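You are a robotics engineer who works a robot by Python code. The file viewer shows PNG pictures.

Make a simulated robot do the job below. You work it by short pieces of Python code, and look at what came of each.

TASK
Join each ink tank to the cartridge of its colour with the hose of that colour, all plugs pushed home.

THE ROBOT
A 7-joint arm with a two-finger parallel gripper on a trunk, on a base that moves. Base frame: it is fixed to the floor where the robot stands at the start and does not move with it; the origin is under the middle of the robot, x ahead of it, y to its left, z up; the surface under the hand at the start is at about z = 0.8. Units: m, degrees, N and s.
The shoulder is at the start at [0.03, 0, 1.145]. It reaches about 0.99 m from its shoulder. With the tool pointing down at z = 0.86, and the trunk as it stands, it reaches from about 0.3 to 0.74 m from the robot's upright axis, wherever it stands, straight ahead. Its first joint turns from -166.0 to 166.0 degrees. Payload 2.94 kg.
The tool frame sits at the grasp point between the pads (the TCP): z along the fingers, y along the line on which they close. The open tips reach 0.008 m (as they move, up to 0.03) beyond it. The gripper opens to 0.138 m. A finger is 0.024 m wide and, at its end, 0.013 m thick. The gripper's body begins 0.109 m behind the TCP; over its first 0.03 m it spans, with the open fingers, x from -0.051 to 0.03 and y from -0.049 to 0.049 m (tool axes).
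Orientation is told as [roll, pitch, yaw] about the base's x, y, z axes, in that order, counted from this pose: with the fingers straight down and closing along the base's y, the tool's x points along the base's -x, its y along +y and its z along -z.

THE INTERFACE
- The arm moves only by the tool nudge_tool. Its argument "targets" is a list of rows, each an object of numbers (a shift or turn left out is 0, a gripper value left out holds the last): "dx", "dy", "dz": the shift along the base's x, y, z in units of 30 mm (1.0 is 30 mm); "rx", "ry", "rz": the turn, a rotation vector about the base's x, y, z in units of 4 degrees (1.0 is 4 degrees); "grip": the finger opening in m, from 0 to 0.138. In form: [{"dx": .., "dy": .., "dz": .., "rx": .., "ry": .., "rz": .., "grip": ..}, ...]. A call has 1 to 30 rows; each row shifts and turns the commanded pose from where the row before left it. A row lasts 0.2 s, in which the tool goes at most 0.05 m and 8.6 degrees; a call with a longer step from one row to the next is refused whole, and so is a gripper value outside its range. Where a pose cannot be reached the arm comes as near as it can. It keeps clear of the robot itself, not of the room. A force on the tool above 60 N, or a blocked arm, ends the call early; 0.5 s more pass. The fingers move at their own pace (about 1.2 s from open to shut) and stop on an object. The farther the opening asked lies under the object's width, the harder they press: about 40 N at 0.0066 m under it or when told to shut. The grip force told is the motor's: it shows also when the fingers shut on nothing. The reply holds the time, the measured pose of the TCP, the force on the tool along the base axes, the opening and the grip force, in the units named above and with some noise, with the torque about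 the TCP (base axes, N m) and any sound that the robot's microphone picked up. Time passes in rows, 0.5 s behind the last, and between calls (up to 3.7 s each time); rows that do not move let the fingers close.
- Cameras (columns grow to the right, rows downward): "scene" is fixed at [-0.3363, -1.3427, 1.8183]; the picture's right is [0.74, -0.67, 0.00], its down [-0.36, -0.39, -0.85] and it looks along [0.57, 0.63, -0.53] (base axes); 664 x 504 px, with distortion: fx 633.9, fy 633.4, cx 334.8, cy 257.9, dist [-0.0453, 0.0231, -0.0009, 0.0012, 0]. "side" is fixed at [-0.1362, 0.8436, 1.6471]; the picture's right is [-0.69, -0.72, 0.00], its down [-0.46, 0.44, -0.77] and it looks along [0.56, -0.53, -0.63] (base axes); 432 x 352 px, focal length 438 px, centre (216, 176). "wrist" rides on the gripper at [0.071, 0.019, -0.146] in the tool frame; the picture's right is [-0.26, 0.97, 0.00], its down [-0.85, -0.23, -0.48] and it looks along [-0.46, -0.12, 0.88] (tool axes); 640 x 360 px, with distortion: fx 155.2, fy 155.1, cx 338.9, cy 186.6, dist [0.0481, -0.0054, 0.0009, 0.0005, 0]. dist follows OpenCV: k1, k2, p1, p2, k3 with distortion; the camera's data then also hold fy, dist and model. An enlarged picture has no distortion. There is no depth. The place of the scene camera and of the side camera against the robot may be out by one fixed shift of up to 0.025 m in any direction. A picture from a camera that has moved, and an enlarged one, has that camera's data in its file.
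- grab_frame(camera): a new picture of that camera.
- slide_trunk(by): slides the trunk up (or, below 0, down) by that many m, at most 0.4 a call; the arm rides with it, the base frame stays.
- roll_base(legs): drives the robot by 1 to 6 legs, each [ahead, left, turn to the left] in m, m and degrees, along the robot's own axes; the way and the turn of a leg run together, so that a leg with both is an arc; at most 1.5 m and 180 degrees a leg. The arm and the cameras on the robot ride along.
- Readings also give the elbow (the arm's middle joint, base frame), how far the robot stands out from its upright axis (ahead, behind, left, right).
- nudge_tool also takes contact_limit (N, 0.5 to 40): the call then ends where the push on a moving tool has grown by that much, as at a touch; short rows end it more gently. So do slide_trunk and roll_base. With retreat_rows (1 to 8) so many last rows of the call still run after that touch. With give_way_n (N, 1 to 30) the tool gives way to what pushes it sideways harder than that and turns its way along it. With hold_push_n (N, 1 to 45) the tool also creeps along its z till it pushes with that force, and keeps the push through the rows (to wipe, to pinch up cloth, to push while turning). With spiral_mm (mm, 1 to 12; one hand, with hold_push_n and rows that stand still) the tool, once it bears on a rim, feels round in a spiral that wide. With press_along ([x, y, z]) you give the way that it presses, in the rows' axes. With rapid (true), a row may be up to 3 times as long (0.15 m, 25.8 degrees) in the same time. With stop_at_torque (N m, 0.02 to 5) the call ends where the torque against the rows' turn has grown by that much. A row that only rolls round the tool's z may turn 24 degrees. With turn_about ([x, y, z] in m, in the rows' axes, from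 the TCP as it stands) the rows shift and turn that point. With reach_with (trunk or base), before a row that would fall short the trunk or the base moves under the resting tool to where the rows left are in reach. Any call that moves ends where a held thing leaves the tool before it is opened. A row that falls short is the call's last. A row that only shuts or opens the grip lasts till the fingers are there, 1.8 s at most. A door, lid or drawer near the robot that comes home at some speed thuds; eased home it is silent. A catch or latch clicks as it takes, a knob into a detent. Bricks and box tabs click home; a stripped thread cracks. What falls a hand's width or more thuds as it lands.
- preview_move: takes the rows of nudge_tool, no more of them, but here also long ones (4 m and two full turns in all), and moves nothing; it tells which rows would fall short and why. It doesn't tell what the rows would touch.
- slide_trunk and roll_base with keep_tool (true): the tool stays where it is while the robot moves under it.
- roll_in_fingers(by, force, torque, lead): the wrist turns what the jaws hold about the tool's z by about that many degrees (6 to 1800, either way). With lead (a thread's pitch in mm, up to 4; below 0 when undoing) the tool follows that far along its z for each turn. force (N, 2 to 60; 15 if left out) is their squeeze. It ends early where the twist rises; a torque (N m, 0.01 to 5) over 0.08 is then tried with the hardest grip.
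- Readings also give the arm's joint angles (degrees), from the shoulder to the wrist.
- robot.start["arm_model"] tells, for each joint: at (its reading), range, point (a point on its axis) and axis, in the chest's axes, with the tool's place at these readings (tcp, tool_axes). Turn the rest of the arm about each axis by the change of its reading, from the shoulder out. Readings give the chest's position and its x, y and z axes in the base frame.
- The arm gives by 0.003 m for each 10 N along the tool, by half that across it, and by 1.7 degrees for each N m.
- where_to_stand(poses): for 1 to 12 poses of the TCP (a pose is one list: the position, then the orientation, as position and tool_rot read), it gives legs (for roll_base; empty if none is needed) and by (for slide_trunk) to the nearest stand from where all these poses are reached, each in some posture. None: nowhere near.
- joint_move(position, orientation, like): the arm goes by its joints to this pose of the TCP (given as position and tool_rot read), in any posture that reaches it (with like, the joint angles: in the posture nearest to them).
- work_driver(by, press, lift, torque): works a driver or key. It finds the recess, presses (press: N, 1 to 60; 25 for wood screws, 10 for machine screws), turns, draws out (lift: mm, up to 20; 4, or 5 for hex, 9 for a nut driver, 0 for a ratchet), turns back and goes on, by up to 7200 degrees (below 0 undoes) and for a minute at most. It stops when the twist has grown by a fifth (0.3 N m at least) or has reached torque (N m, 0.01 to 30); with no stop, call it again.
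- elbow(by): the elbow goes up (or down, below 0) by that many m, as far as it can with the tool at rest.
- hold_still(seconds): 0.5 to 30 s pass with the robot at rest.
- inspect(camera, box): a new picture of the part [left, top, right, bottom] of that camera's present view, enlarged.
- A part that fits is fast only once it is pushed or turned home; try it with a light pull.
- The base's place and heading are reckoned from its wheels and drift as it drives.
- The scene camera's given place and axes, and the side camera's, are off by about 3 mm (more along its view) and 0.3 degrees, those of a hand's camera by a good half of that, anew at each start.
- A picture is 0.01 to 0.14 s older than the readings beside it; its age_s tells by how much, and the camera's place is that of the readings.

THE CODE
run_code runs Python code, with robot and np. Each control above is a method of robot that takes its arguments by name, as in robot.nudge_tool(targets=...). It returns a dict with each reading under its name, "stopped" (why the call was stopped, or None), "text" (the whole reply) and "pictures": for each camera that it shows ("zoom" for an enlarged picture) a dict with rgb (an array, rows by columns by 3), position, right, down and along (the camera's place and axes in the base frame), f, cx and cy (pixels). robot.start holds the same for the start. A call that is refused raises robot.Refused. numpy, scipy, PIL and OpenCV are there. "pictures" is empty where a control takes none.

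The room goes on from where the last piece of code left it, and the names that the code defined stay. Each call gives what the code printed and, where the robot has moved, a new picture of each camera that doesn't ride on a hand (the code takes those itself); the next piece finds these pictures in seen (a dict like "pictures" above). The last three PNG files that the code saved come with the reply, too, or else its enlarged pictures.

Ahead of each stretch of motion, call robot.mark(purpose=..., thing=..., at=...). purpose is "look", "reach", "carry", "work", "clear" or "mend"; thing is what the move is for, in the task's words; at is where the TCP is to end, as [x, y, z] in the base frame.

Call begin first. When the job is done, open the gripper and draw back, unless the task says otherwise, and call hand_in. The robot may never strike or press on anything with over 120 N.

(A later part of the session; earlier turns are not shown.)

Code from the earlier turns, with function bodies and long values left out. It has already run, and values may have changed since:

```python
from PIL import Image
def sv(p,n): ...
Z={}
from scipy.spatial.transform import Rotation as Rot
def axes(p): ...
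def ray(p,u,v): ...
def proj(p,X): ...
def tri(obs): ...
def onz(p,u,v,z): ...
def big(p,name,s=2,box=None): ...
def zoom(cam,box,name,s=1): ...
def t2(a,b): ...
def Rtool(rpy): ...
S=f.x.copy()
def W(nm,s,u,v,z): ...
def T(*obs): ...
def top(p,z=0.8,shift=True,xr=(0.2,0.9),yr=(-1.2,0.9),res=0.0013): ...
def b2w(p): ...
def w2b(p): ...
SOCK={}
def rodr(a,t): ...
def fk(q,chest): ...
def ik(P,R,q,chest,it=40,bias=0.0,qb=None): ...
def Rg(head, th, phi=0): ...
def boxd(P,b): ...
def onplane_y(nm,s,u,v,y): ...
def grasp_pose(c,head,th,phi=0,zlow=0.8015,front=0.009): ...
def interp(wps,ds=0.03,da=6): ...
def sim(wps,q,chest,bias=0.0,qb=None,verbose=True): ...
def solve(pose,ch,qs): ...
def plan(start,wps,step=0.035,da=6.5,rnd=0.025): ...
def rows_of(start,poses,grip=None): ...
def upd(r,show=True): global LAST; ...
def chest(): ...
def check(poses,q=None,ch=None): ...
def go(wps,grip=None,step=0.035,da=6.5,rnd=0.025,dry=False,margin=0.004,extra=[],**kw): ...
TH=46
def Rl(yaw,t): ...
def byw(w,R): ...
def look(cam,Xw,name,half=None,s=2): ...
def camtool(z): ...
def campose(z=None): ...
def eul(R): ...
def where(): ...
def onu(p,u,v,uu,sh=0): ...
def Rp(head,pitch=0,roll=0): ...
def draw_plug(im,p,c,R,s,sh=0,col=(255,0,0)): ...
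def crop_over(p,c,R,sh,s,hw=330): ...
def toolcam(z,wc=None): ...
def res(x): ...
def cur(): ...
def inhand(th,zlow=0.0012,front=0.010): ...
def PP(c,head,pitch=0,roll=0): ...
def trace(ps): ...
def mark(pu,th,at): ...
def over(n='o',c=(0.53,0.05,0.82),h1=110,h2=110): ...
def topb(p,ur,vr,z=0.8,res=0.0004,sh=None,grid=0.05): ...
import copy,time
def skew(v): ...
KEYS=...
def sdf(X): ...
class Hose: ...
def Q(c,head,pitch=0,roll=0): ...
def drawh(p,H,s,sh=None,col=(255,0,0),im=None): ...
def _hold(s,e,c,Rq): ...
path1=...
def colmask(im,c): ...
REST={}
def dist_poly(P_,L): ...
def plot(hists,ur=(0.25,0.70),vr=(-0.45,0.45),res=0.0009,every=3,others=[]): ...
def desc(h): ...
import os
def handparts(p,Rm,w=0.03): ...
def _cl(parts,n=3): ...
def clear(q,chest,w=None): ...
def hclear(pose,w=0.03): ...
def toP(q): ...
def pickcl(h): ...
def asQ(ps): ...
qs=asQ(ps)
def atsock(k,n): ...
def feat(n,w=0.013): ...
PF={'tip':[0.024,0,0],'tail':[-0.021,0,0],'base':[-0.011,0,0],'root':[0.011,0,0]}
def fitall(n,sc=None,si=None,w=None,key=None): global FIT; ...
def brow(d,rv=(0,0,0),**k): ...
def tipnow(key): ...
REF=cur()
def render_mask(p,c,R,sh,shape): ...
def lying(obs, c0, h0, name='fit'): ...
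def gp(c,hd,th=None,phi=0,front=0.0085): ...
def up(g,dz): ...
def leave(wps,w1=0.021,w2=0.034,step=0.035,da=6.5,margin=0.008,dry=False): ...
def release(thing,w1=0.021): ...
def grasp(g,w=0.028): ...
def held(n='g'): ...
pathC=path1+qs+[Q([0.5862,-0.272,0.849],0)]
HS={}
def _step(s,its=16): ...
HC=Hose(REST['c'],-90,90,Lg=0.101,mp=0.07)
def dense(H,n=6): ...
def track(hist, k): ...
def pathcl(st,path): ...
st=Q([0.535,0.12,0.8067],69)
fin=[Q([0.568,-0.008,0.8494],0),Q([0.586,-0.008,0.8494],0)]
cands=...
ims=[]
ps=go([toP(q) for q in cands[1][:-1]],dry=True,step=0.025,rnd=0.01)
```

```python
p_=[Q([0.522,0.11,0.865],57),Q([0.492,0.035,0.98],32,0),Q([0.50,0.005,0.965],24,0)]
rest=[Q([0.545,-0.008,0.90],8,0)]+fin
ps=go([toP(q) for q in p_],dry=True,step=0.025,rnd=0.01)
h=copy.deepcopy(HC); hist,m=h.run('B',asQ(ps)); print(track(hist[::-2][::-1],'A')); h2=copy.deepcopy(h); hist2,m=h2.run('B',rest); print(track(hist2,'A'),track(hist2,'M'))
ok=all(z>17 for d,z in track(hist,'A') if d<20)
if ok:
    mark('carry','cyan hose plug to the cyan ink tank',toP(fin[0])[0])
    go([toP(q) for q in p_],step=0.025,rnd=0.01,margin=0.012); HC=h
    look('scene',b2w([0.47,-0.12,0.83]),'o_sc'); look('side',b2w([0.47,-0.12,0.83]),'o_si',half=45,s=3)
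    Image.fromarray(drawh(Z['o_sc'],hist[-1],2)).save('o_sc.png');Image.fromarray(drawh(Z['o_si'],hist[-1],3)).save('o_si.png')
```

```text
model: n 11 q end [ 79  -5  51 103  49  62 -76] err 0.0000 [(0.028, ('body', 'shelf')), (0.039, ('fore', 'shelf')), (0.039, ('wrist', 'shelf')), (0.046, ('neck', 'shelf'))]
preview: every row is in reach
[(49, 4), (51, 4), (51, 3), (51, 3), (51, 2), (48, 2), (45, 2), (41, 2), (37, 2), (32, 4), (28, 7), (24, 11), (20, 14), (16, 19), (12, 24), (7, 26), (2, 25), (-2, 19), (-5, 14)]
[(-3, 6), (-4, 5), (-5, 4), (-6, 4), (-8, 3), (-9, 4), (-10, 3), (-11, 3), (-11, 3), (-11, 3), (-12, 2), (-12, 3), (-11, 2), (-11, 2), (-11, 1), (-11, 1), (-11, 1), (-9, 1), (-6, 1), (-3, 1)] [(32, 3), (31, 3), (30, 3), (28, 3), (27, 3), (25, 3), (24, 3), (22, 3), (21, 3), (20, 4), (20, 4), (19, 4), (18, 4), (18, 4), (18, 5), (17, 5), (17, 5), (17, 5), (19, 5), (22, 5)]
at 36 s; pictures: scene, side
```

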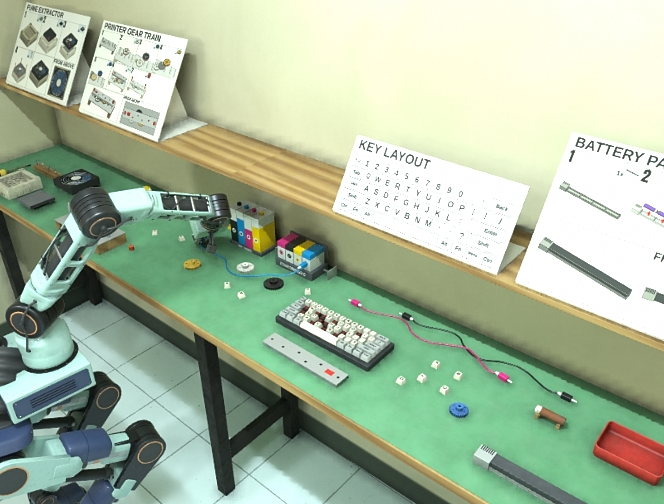

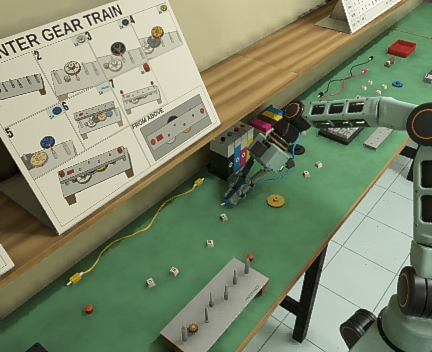

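```python
p_=[Q([0.52,0.112,0.865],55),Q([0.49,0.055,0.985],34,0),Q([0.497,0.012,0.985],24,0)]
ps=go([toP(q) for q in p_],dry=True,step=0.025,rnd=0.01)
h=copy.deepcopy(HC); hist,m=h.run('B',asQ(ps)); print(track(hist[::-2][::-1],'A'))
ok=all(z>17 for d,z in track(hist,'A') if d<20)
if ok:
    mark('carry','cyan hose plug to the cyan ink tank',toP(fin[0])[0])
    go([toP(q) for q in p_],step=0.025,rnd=0.01,margin=0.012); HC=h
    look('scene',b2w([0.47,-0.12,0.83]),'o_sc'); look('side',b2w([0.47,-0.12,0.83]),'o_si',half=45,s=3)
    Image.fromarray(drawh(Z['o_sc'],hist[-1],2)).save('o_sc.png');Image.fromarray(drawh(Z['o_si'],hist[-1],3)).save('o_si.png')
```

```text
model: n 12 q end [ 79  -7  50 101  50  65 -75] err 0.0000 [(0.027, ('body', 'shelf')), (0.042, ('fore', 'shelf')), (0.042, ('wrist', 'shelf')), (0.049, ('neck', 'shelf'))]
preview: every row is in reach
[(51, 4), (51, 4), (51, 3), (52, 3), (51, 2), (48, 2), (43, 6), (38, 10), (34, 15), (30, 20), (26, 26), (22, 32), (19, 39), (13, 38), (7, 37), (2, 33), (-2, 31)]
model: n 12 q end [ 79  -7  50 101  50  65 -75] err 0.0000 [(0.027, ('body', 'shelf')), (0.042, ('fore', 'shelf')), (0.042, ('wrist', 'shelf')), (0.049, ('neck', 'shelf'))]
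preview: every row is in reach
stop None | t 39.3 uvz [0.4784 0.0067 1.0092] head,phi,-th [ 24.2  -0.1 -45.9] F [ 0.2 -0.   0. ] w 0.0132 gf 39.6 
   q [75.5, -6.7, 47.4, 101.3, 48.9, 64.6, -73.9] chest [-0.0525, 0.1124, 0.8451] [(0.04, 'body', 'shelf'), (0.056, 'knuckle', 'shelf'), (0.085, 'body', 'bracket')]
   joints allow a turn about the tool's z of : [260.0, -100.0]
at 39 s; pictures: scene, side, o_sc.png, o_si.png
```

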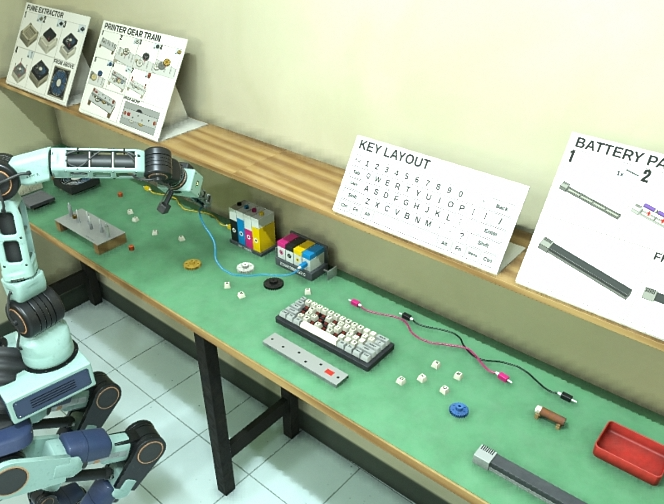

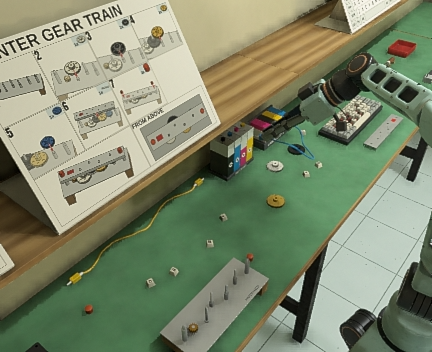

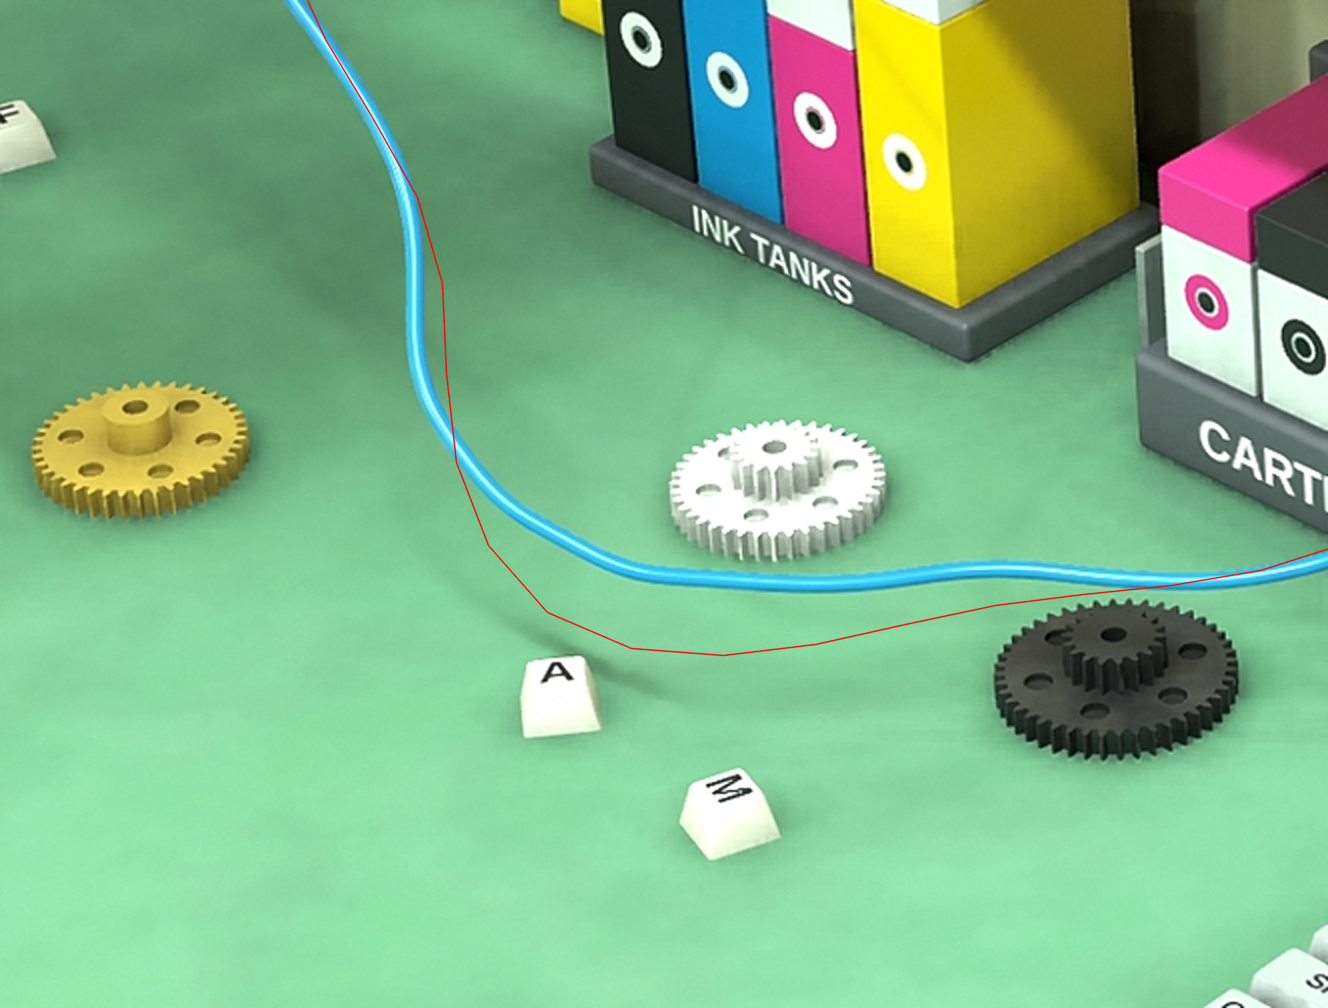

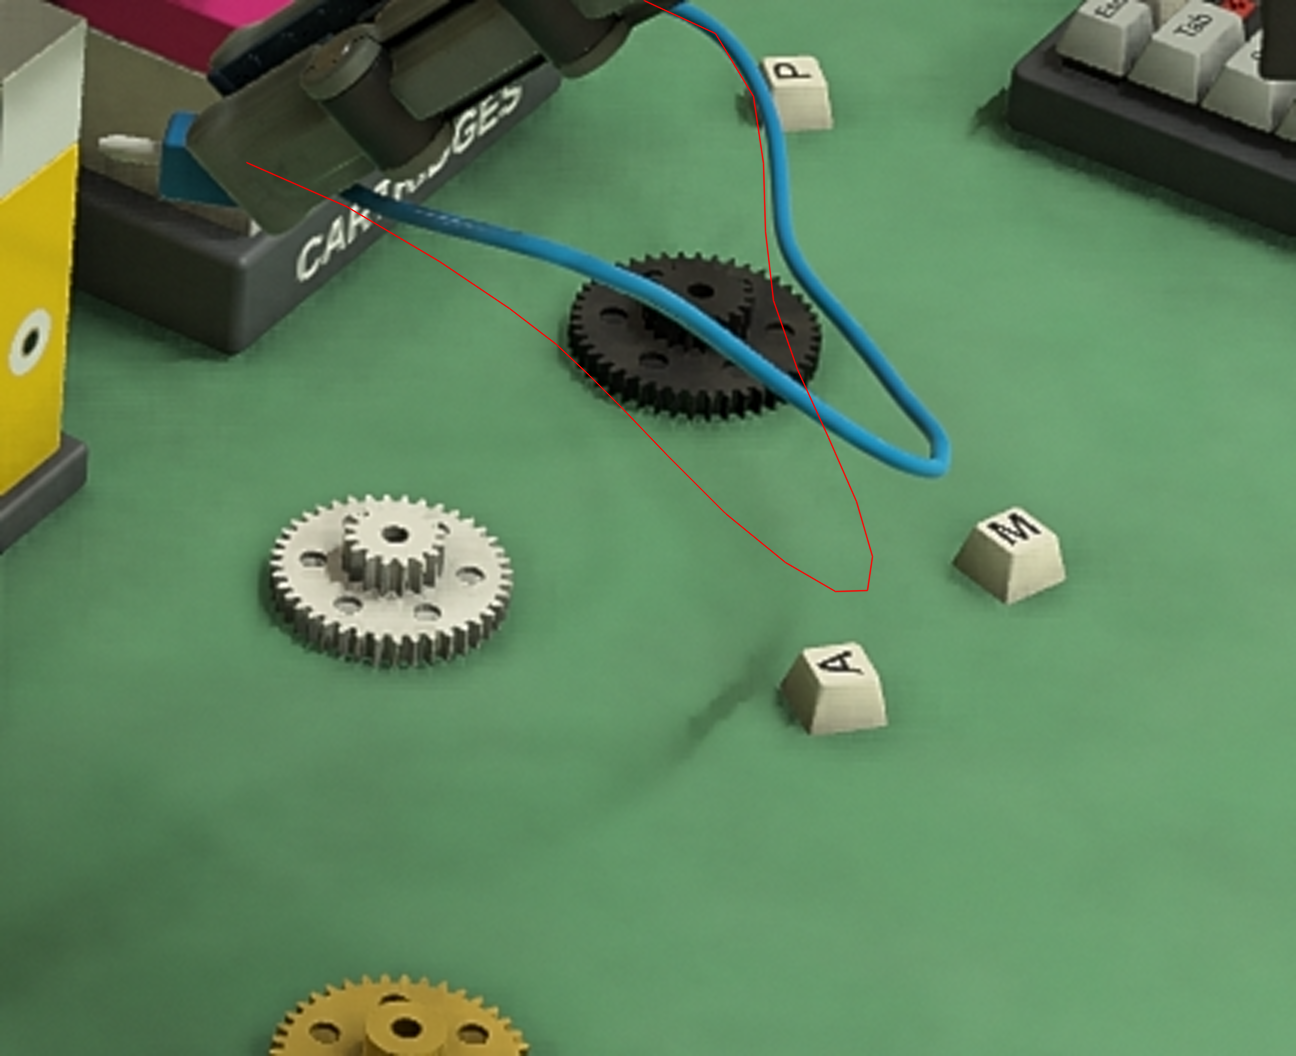

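```python
_init=Hose.__init__
def _init2(s,*a,**k):
    _init(s,*a,**k); ex=np.array([[0.021+0.08,0,0],[0.021-0.08,0,0],[0.021,0.08,0],[0.021,-0.08,0]])
    s.bi=np.r_[s.bi,[s.N+1]*4]; s.lp=np.vstack([s.lp,ex]); s.rad=np.r_[s.rad,[-1]*4]; s.w=np.r_[s.w,[0]*4]
Hose.__init__=_init2
o_sc=np.array([(295,3),(350,85),(398,175),(413,260),(416,345),(445,435),(500,500),(570,545),(650,574),(740,582),(840,583),(920,574),(1000,568),(1100,576),(1200,581),(1290,569)])/2
o_si=np.array([(380,206),(450,222),(530,246),(620,280),(700,330),(780,383),(860,436),(925,468),(942,452),(925,415),(870,348),(810,285),(783,220),(777,150),(755,75),(715,25)])/3
def herr(H): return np.r_[dist_poly(o_si,proj(Z['o_si'],b2w(H)+S))/Z['o_si']['f']*1350,dist_poly(o_sc,proj(Z['o_sc'],b2w(H)+S))/Z['o_sc']['f']*1800]
base=Hose(REST['c'],-90,90,Lg=0.101,mp=0.07); base.x0=HC.x0.copy(); base.R=HC.R.copy(); qn=asQ([cur()])[0]; base.hold('B',*qn)
def relax(Lg,kt):
    h=copy.deepcopy(base); h.k=Lg**3/h.l[1]*np.array([kt,1,1])
    for i in range(5): h.step()
    return h
for Lg in (0.09,0.1,0.11,0.125,0.14):
    print(Lg,[(kt,round(float(np.sqrt((herr(h.geo(h.x0,h.R)[3])**2).mean())),1)) for kt in (0.5,0.8,1.3,2,4,10) for h in [relax(Lg,kt)]])
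```

```text
0.09 [(0.5, 9.8), (0.8, 9.3), (1.3, 8.9), (2, 8.5), (4, 8.2), (10, 8.4)]
0.1 [(0.5, 5.1), (0.8, 4.5), (1.3, 4.1), (2, 3.8), (4, 3.6), (10, 4.3)]
0.11 [(0.5, 1.6), (0.8, 1.6), (1.3, 1.6), (2, 1.8), (4, 2.2), (10, 3.5)]
0.125 [(0.5, 5.4), (0.8, 5.8), (1.3, 6.0), (2, 6.2), (4, 6.4), (10, 6.9)]
0.14 [(0.5, 9.2), (0.8, 9.5), (1.3, 9.7), (2, 9.8), (4, 10.0), (10, 10.4)]
at 39 s; pictures: none, as the robot has not moved
```

```python
HC=relax(0.11,0.8); print(track([HC.geo(HC.x0,HC.R)[3]],'A'))
for u,z in ((0.53,0.92),(0.545,0.92),(0.56,0.92)):
    p_=[Q([u,-0.004,z],10,0)]+fin
    h=copy.deepcopy(HC); hist,m=h.run('B',p_); print(u,m,pathcl(qn,p_)); print(' A',track(hist,'A')); print(' M',track(hist[::-2][::-1],'M'))
```

```text
[(-13, 65)]
0.53 {'A': -0.008, 'M': 0.006} (0.024, 'knuckle', 'tanks')
 A [(-13, 55), (-13, 50), (-13, 45), (-13, 40), (-13, 35), (-13, 32), (-13, 27), (-13, 22), (-12, 17), (-11, 14), (-10, 9), (-10, 8), (-11, 7), (-11, 6), (-12, 5), (-12, 5), (-12, 4), (-12, 3), (-11, 3), (-11, 2), (-10, 2), (-7, 2), (-5, 1), (-2, 2)]
 M [(29, 36), (27, 29), (26, 21), (25, 15), (24, 8), (23, 5), (21, 5), (20, 5), (19, 5), (19, 6), (21, 6), (26, 6)]
0.545 {'A': -0.008, 'M': 0.007} (0.024, 'knuckle', 'tanks')
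 A [(-12, 56), (-12, 51), (-12, 46), (-11, 42), (-11, 37), (-10, 33), (-9, 28), (-8, 24), (-7, 20), (-6, 15), (-5, 11), (-4, 7), (-5, 6), (-6, 5), (-7, 4), (-8, 4), (-9, 4), (-9, 3), (-10, 2), (-10, 2), (-10, 1), (-7, 2), (-5, 1), (-2, 2)]
 M [(30, 37), (29, 30), (29, 23), (29, 17), (29, 11), (29, 4), (26, 5), (23, 5), (21, 6), (20, 6), (21, 6), (26, 6)]
0.56 {'A': -0.01, 'M': 0.007} (0.021, 'body', 'shelf')
 A [(-12, 56), (-11, 50), (-10, 46), (-9, 41), (-8, 37), (-7, 33), (-6, 29), (-4, 25), (-3, 21), (-2, 18), (1, 12), (2, 9), (2, 5), (1, 4), (-2, 4), (-4, 4), (-5, 3), (-7, 3), (-8, 2), (-9, 2), (-10, 1), (-7, 2), (-5, 1), (-2, 2)]
 M [(31, 37), (31, 31), (32, 24), (32, 19), (34, 13), (35, 7), (32, 4), (27, 5), (24, 5), (21, 6), (21, 6), (26, 6)]
at 39 s; pictures: none, as the robot has not moved
```

```python
p_=[Q([0.553,-0.004,0.92],10,0),Q([0.566,-0.0072,0.8492],0)]
ps=go([toP(q) for q in p_],step=0.022,rnd=0.008,dry=True); HC.run('B',asQ(ps))
go([toP(q) for q in p_],step=0.022,rnd=0.008,margin=0.012)
atsock('Tc','i1')
```

```text
model: n 9 q end [ 66   5  57 116  28  19 -41] err 0.0000 [(0.024, ('body', 'shelf')), (0.044, ('knuckle', 'tanks')), (0.057, ('knuckle', 'shelf')), (0.058, ('neck', 'shelf'))]
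preview: every row is in reach
model: n 9 q end [ 66   5  57 116  28  19 -41] err 0.0000 [(0.024, ('body', 'shelf')), (0.044, ('knuckle', 'tanks')), (0.057, ('knuckle', 'shelf')), (0.058, ('neck', 'shelf'))]
preview: every row is in reach
stop None | t 42.2 uvz [ 0.5432 -0.0101  0.8721] head,phi,-th [ -0.3   0.1 -46.3] F [-0.4  0.6 -0.3] w 0.0132 gf 39.8 
   q [67.8, 5.9, 59.2, 116.5, 27.8, 18.1, -41.6] chest [-0.0525, 0.1123, 0.8461] [(0.044, 'knuckle', 'tanks'), (0.085, 'body', 'shelf'), (0.095, 'neck', 'shelf')]
   joints allow a turn about the tool's z of : [220.0, -210.0]
at 42 s; pictures: scene, side, i1_sc.png, i1_si.png, i1_w.png
```

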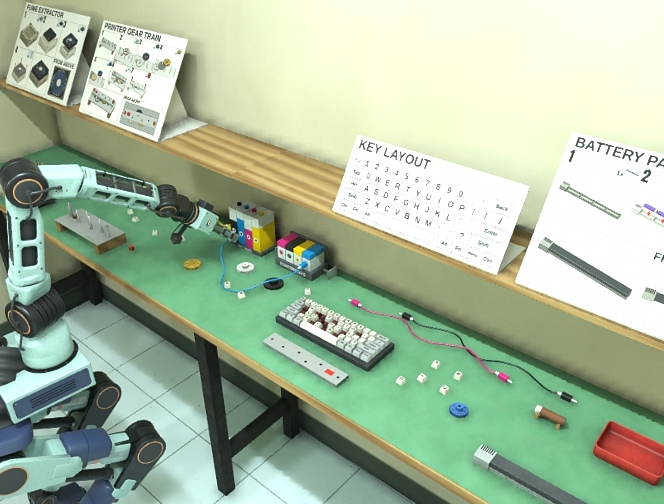

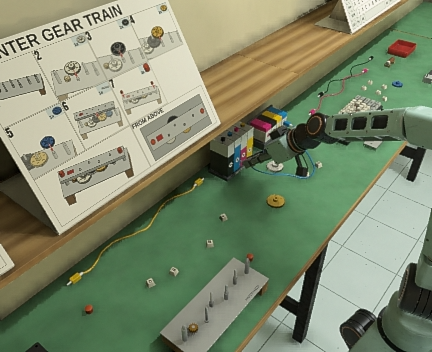

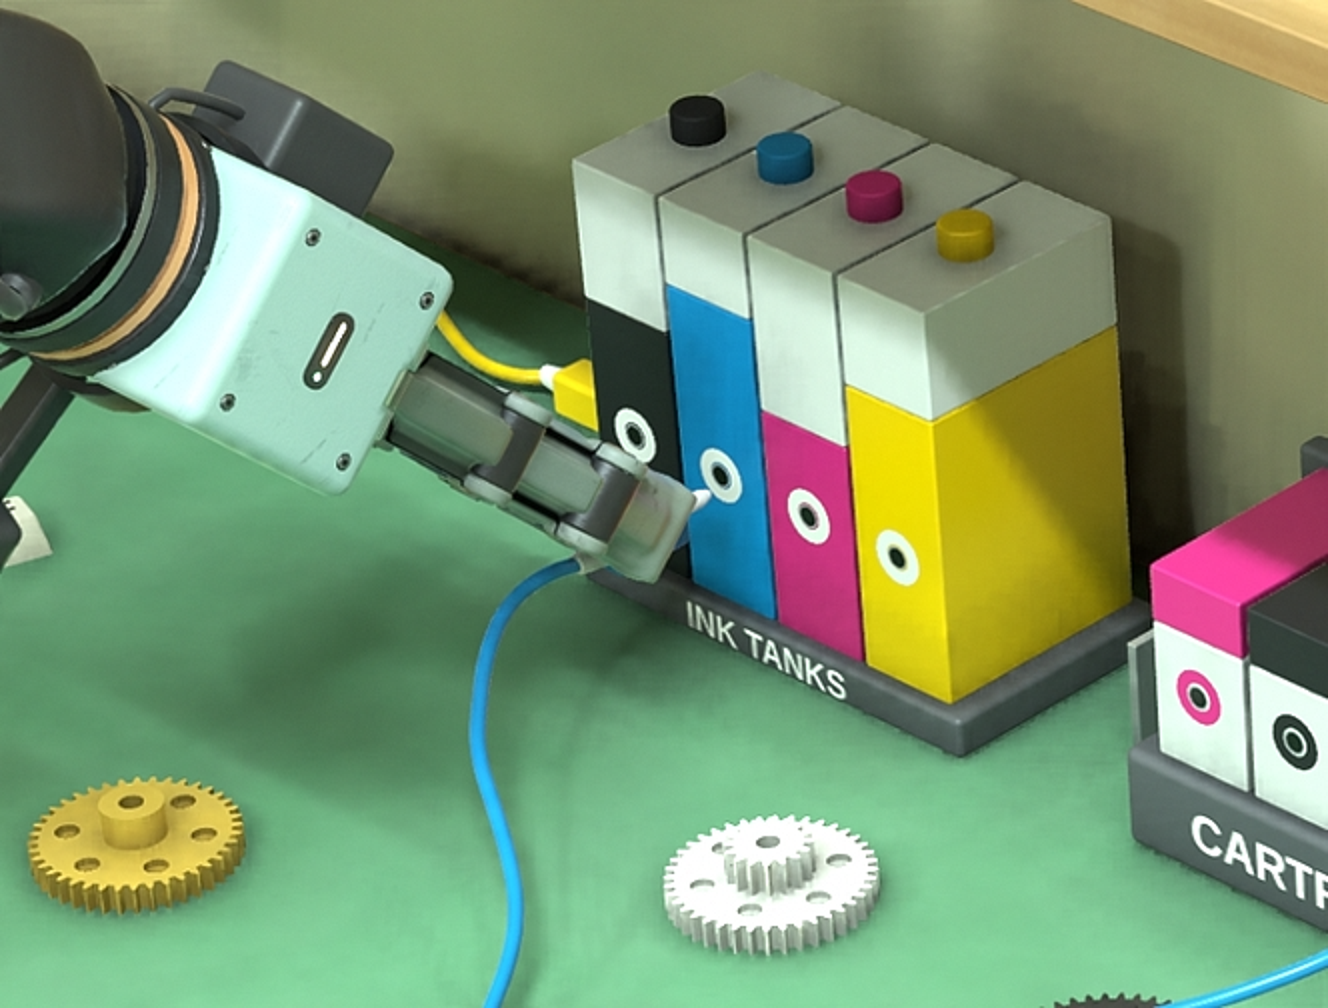

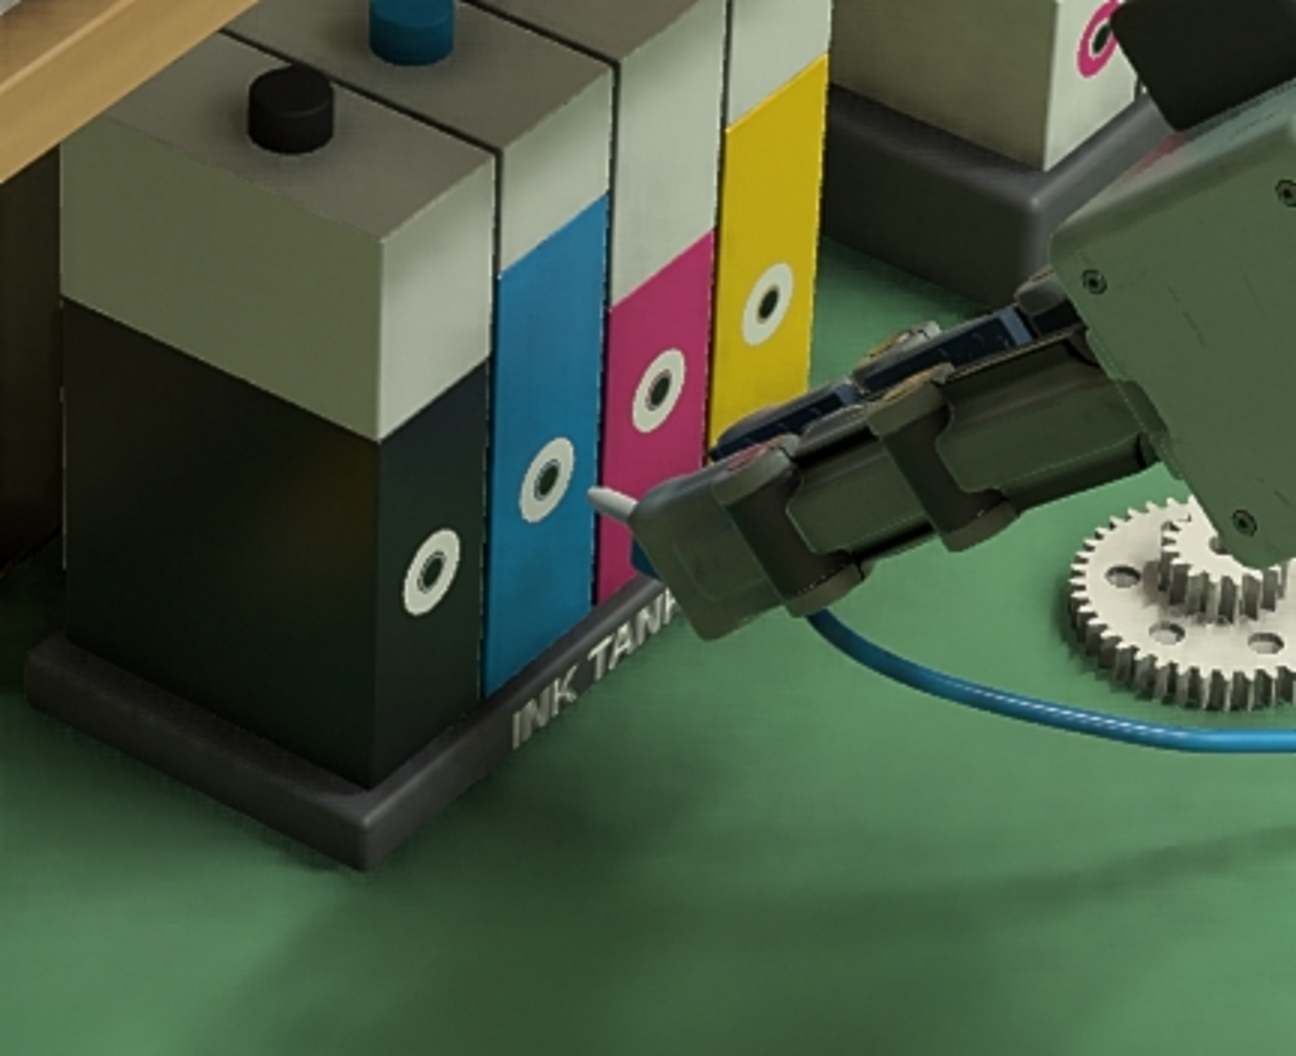

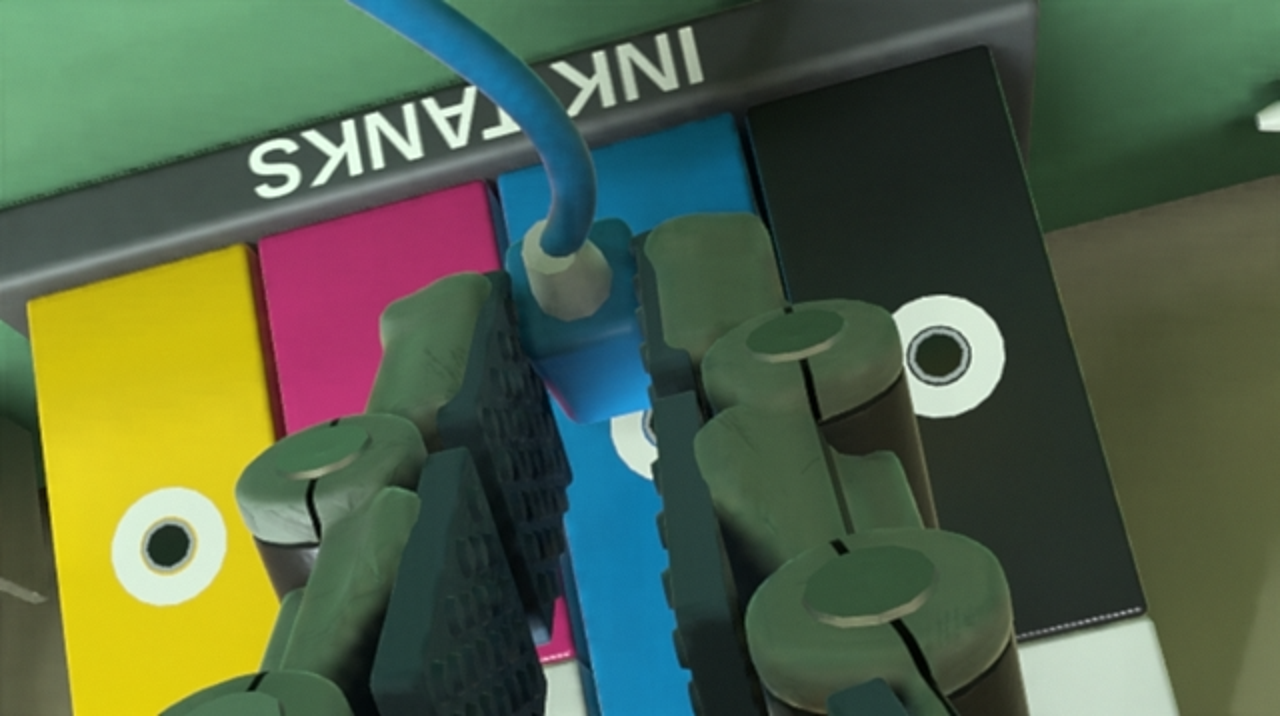

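```python
fitall('i1',sc={'Ru1':(312,237),'Ru2':(427,300),'Rd1':(227,402),'Rd2':(343,461),'tip':(706,495)},si={'Lu2':(1095,282),'Ld2':(1243,523),'tip':(591,494)},w={'Tk':(939,355),'Ty':(169,546),'tail':(548,247),'topfront':(620,415),'botrear':(603,219)},key='Tc')
def keys(n='k'):
    look('scene',b2w([0.46,-0.16,0.80]),n+'_sc'); look('side',b2w([0.46,-0.16,0.80]),n+'_si'); os.remove(n+'_si.png')
    Image.fromarray(np.hstack([topb(Z[m],(0.36,0.56),(-0.27,-0.06),0.8,0.00033,grid=0.02) for m in ('key0_sc',n+'_sc')])).save('c.png')
keys()
```

```text
offset [ 0.0004 -0.0011 -0.    ] [ 0.07 -0.04 -0.07] inhand [-0.0007  0.0001  0.0003] [-0.2  0.3  1. ] 
res [-0.2  0.2 -0.4  0.1 -0.2 -0.   0.1  0.4  0.9 -0.8 -0.5 -0.6  0.3 -0.3  1.1  0.1  0.5  0.9 -1.4  0.   0.4 -0.5  1.1 -1. ] 
tip [ 0.5896 -0.011   0.8481] head,pitch,roll [0.64 0.04 0.08]
socket - tip (mm) [7.56 2.95 1.29]
at 42 s; pictures: fit.png, k_sc.png, c.png
```

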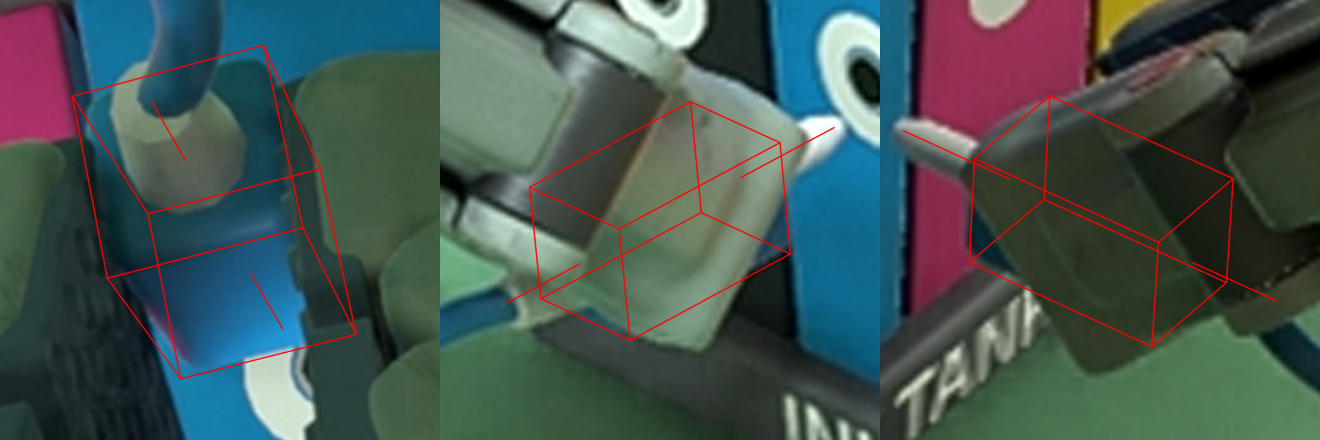

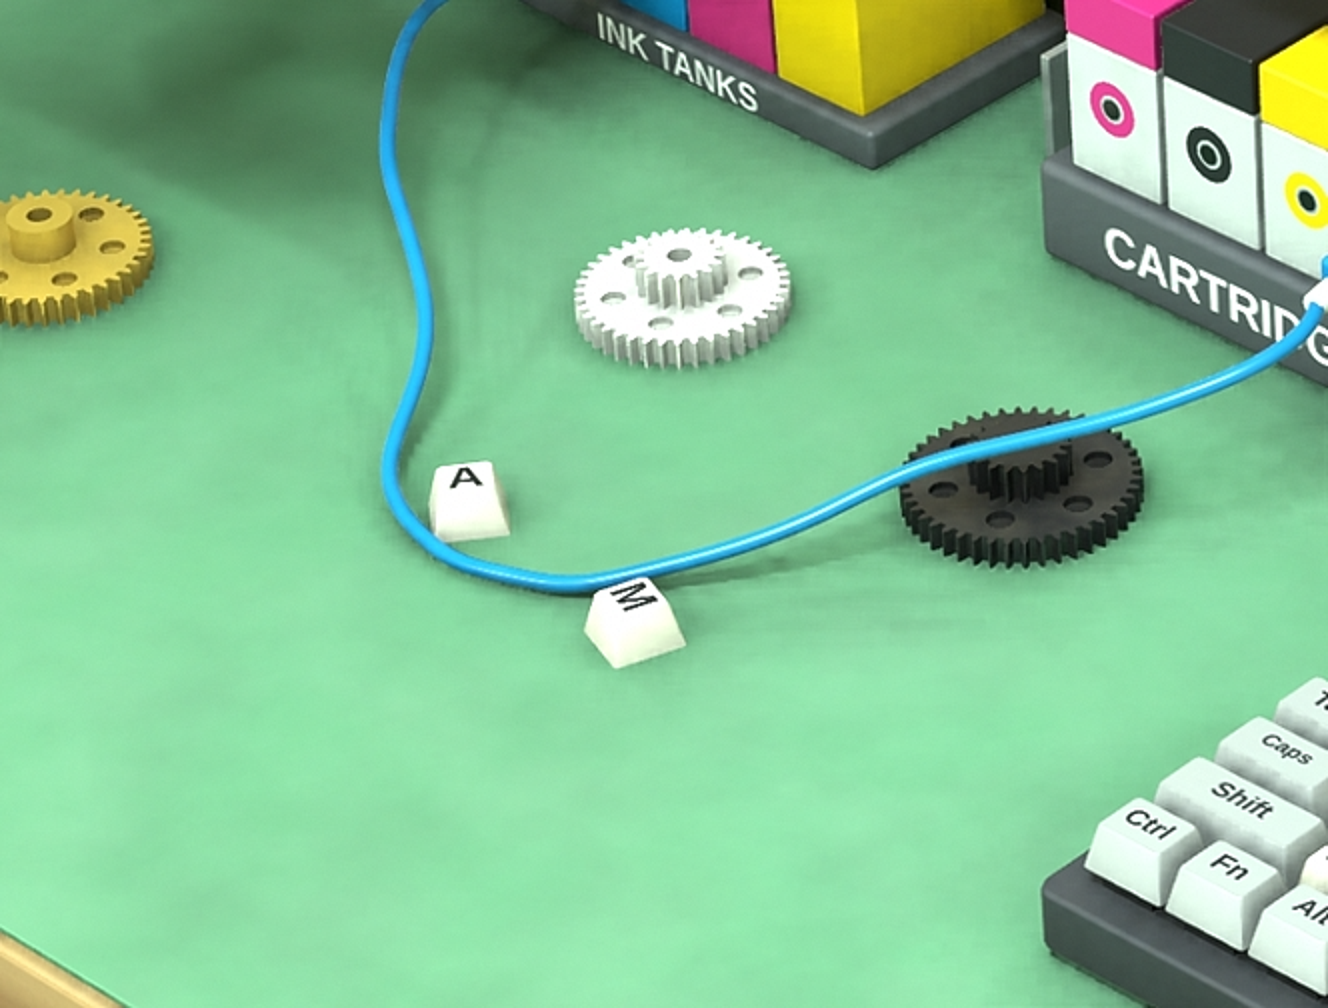

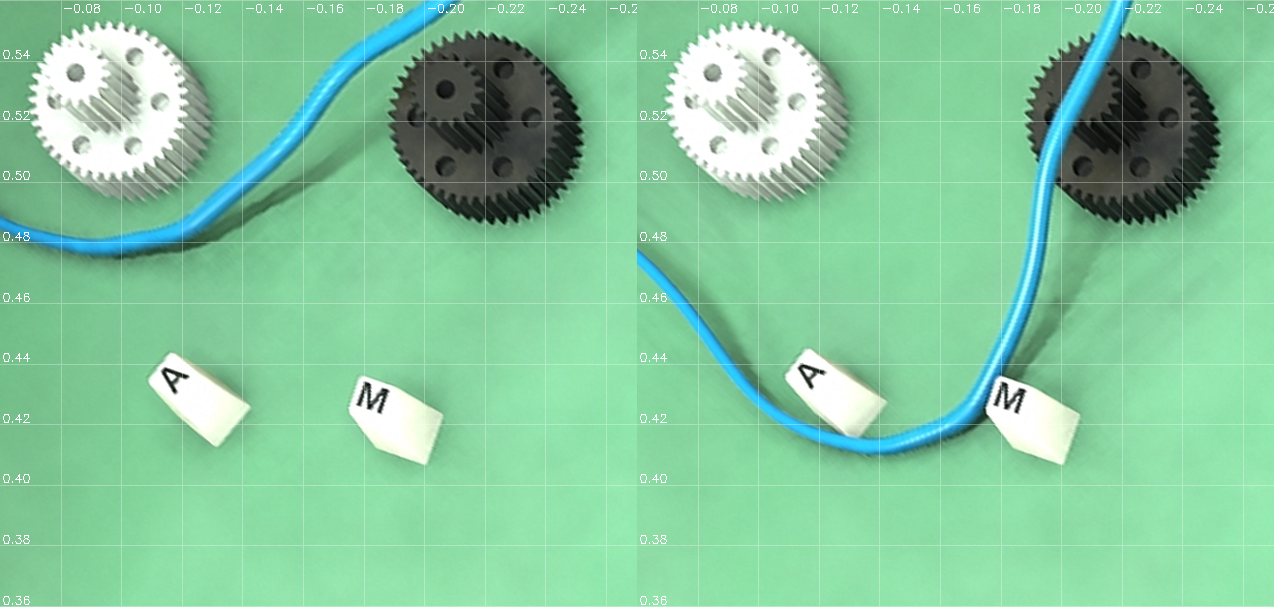

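```python
def insert(key,thing,over=0.0045):
    global REF
    REF=cur(); pf,Rf,hc,hR=FIT; d=SOCK[key]-w2b(pf+Rf@(hc+hR@PF['tip']))
    mark('work',thing,REF[0]+b2w(d+[0.013,0,0]))
    a=max(d[0]-0.002,0)
    rows=[brow([a*0.45,d[1]*0.7,d[2]*0.7]),brow([a*0.55,d[1]*0.3,d[2]*0.3])]+[brow([(d[0]-a+0.006)/3,0,0])]*3
    r=upd(robot.nudge_tool(targets=rows,contact_limit=7)); tipnow(key)
    if r['stopped'] or w2b(r['force'])[0]<-4: return False
    r=upd(robot.nudge_tool(targets=[brow([(0.007+over)/5,0,-0.00006])]*5+[brow([0,0,0])]*2,contact_limit=32)); tipnow(key)
    if r['stopped'] or 'snap' not in str(r.get('heard')): return False
    F=w2b(r['mean force']); back=np.clip((2.5-F[0])/2500,0.001,0.007)
    r=upd(robot.nudge_tool(targets=[brow([-back/2,0,0.00015])]*2+[brow([0,0,0])]*2)); tipnow(key)
    return True
print(insert('Tc','cyan hose plug into the cyan ink tank'))
def seated(keys_,n='d'):
    o=[]
    for k in keys_:
        X=b2w(SOCK[k]-[0.011,0,0]); look('scene',X,n+'_sc'); look('side',X,n+'_si'); os.remove(n+'_sc.png'); os.remove(n+'_si.png')
        o.append(np.vstack([crop_over(Z[n+'_'+c],X,Rp(0),S,4,165) for c in ('sc','si')]))
    Image.fromarray(np.hstack(o)).save(n+'_seat.png')
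keys()
```

```text
stop stopped in row 5: the force on the tool changed by as much as was asked; the commanded pose now lies on the row's line, as far along as the tool got | t 43.9 uvz [ 0.5525 -0.0068  0.8744] head,phi,-th [ -0.2   0.3 -46. ] F [-1.1  0.2 -0.8] w 0.0132 gf 39.3 
   q [63.5, 7.0, 56.2, 114.8, 22.4, 18.4, -36.0] chest [-0.0524, 0.1123, 0.8461] [(0.036, 'knuckle', 'tanks'), (0.079, 'body', 'shelf'), (0.086, 'neck', 'shelf')]
   joints allow a turn about the tool's z of : [220.0, -210.0]
   stopped in row 5 : the force on the tool changed by as much as was asked; the commanded pose now lies on the row's line, as far along as the tool got
tip - socket (mm) [0.8 0.1 0.8] torque [-0.01  0.08 -0.05]
False
at 44 s; pictures: scene, side, k_sc.png, c.png
```

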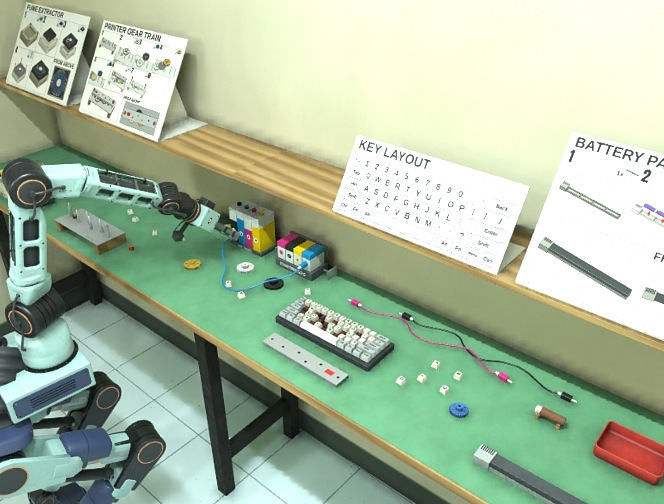

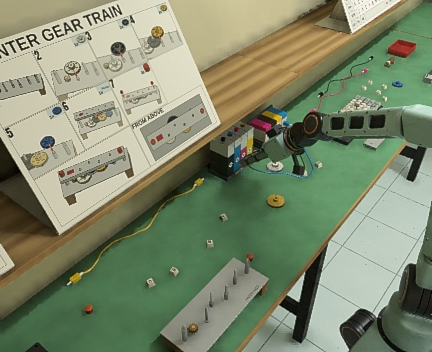

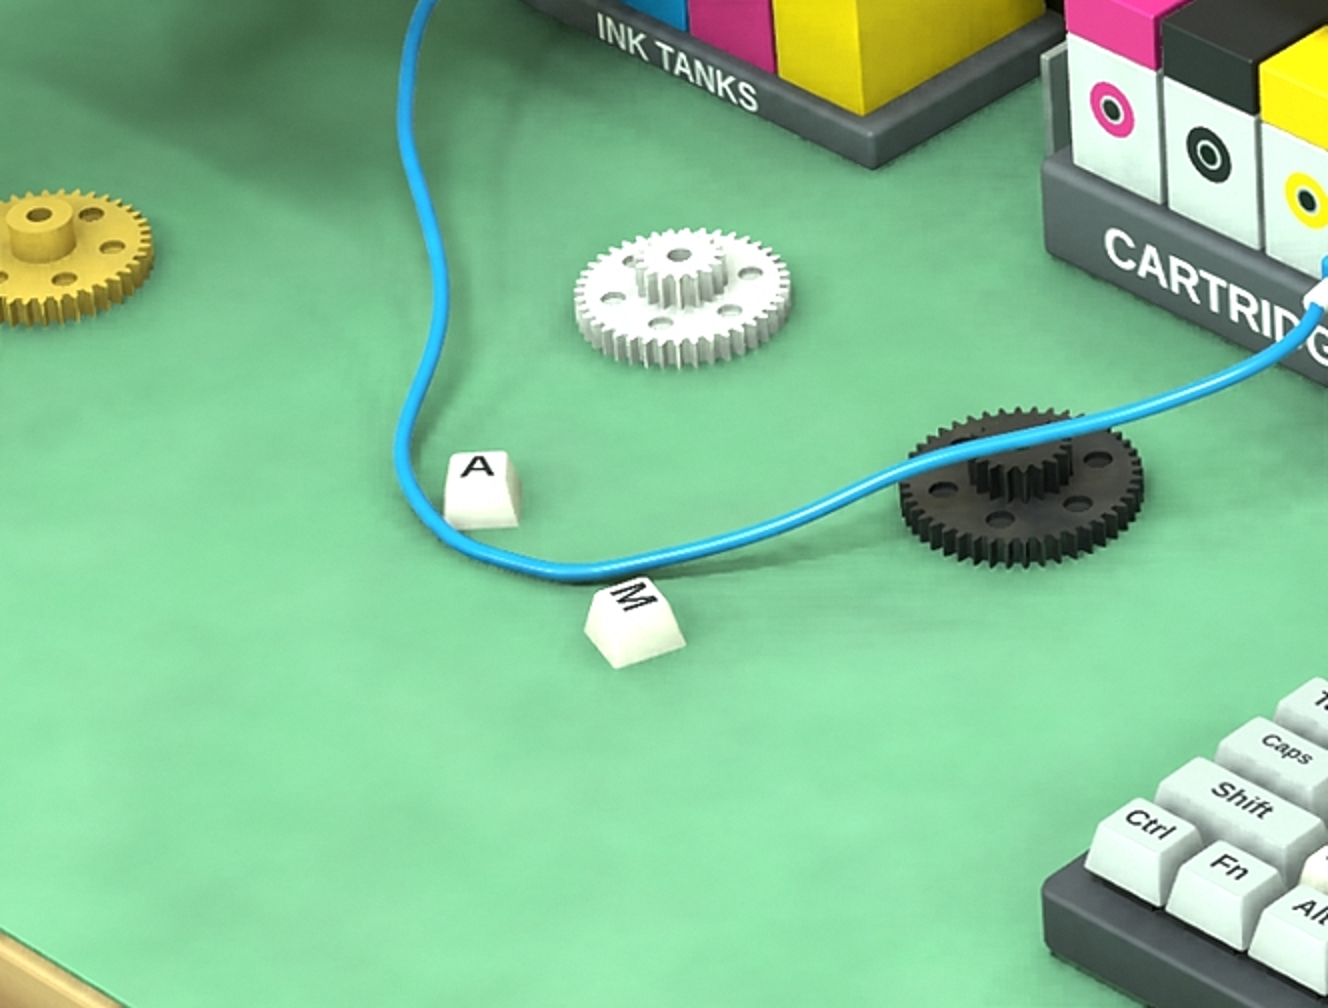

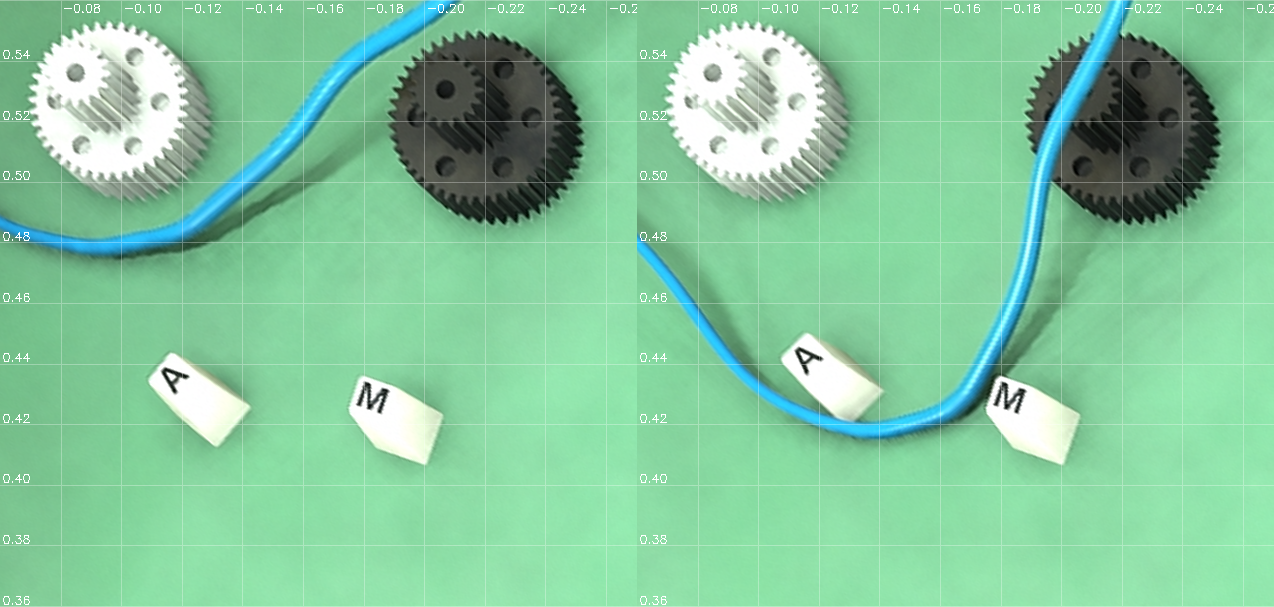

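```python
atsock('Tc','i2')
```

```text
at 44 s; pictures: i2_sc.png, i2_si.png, i2_w.png
```

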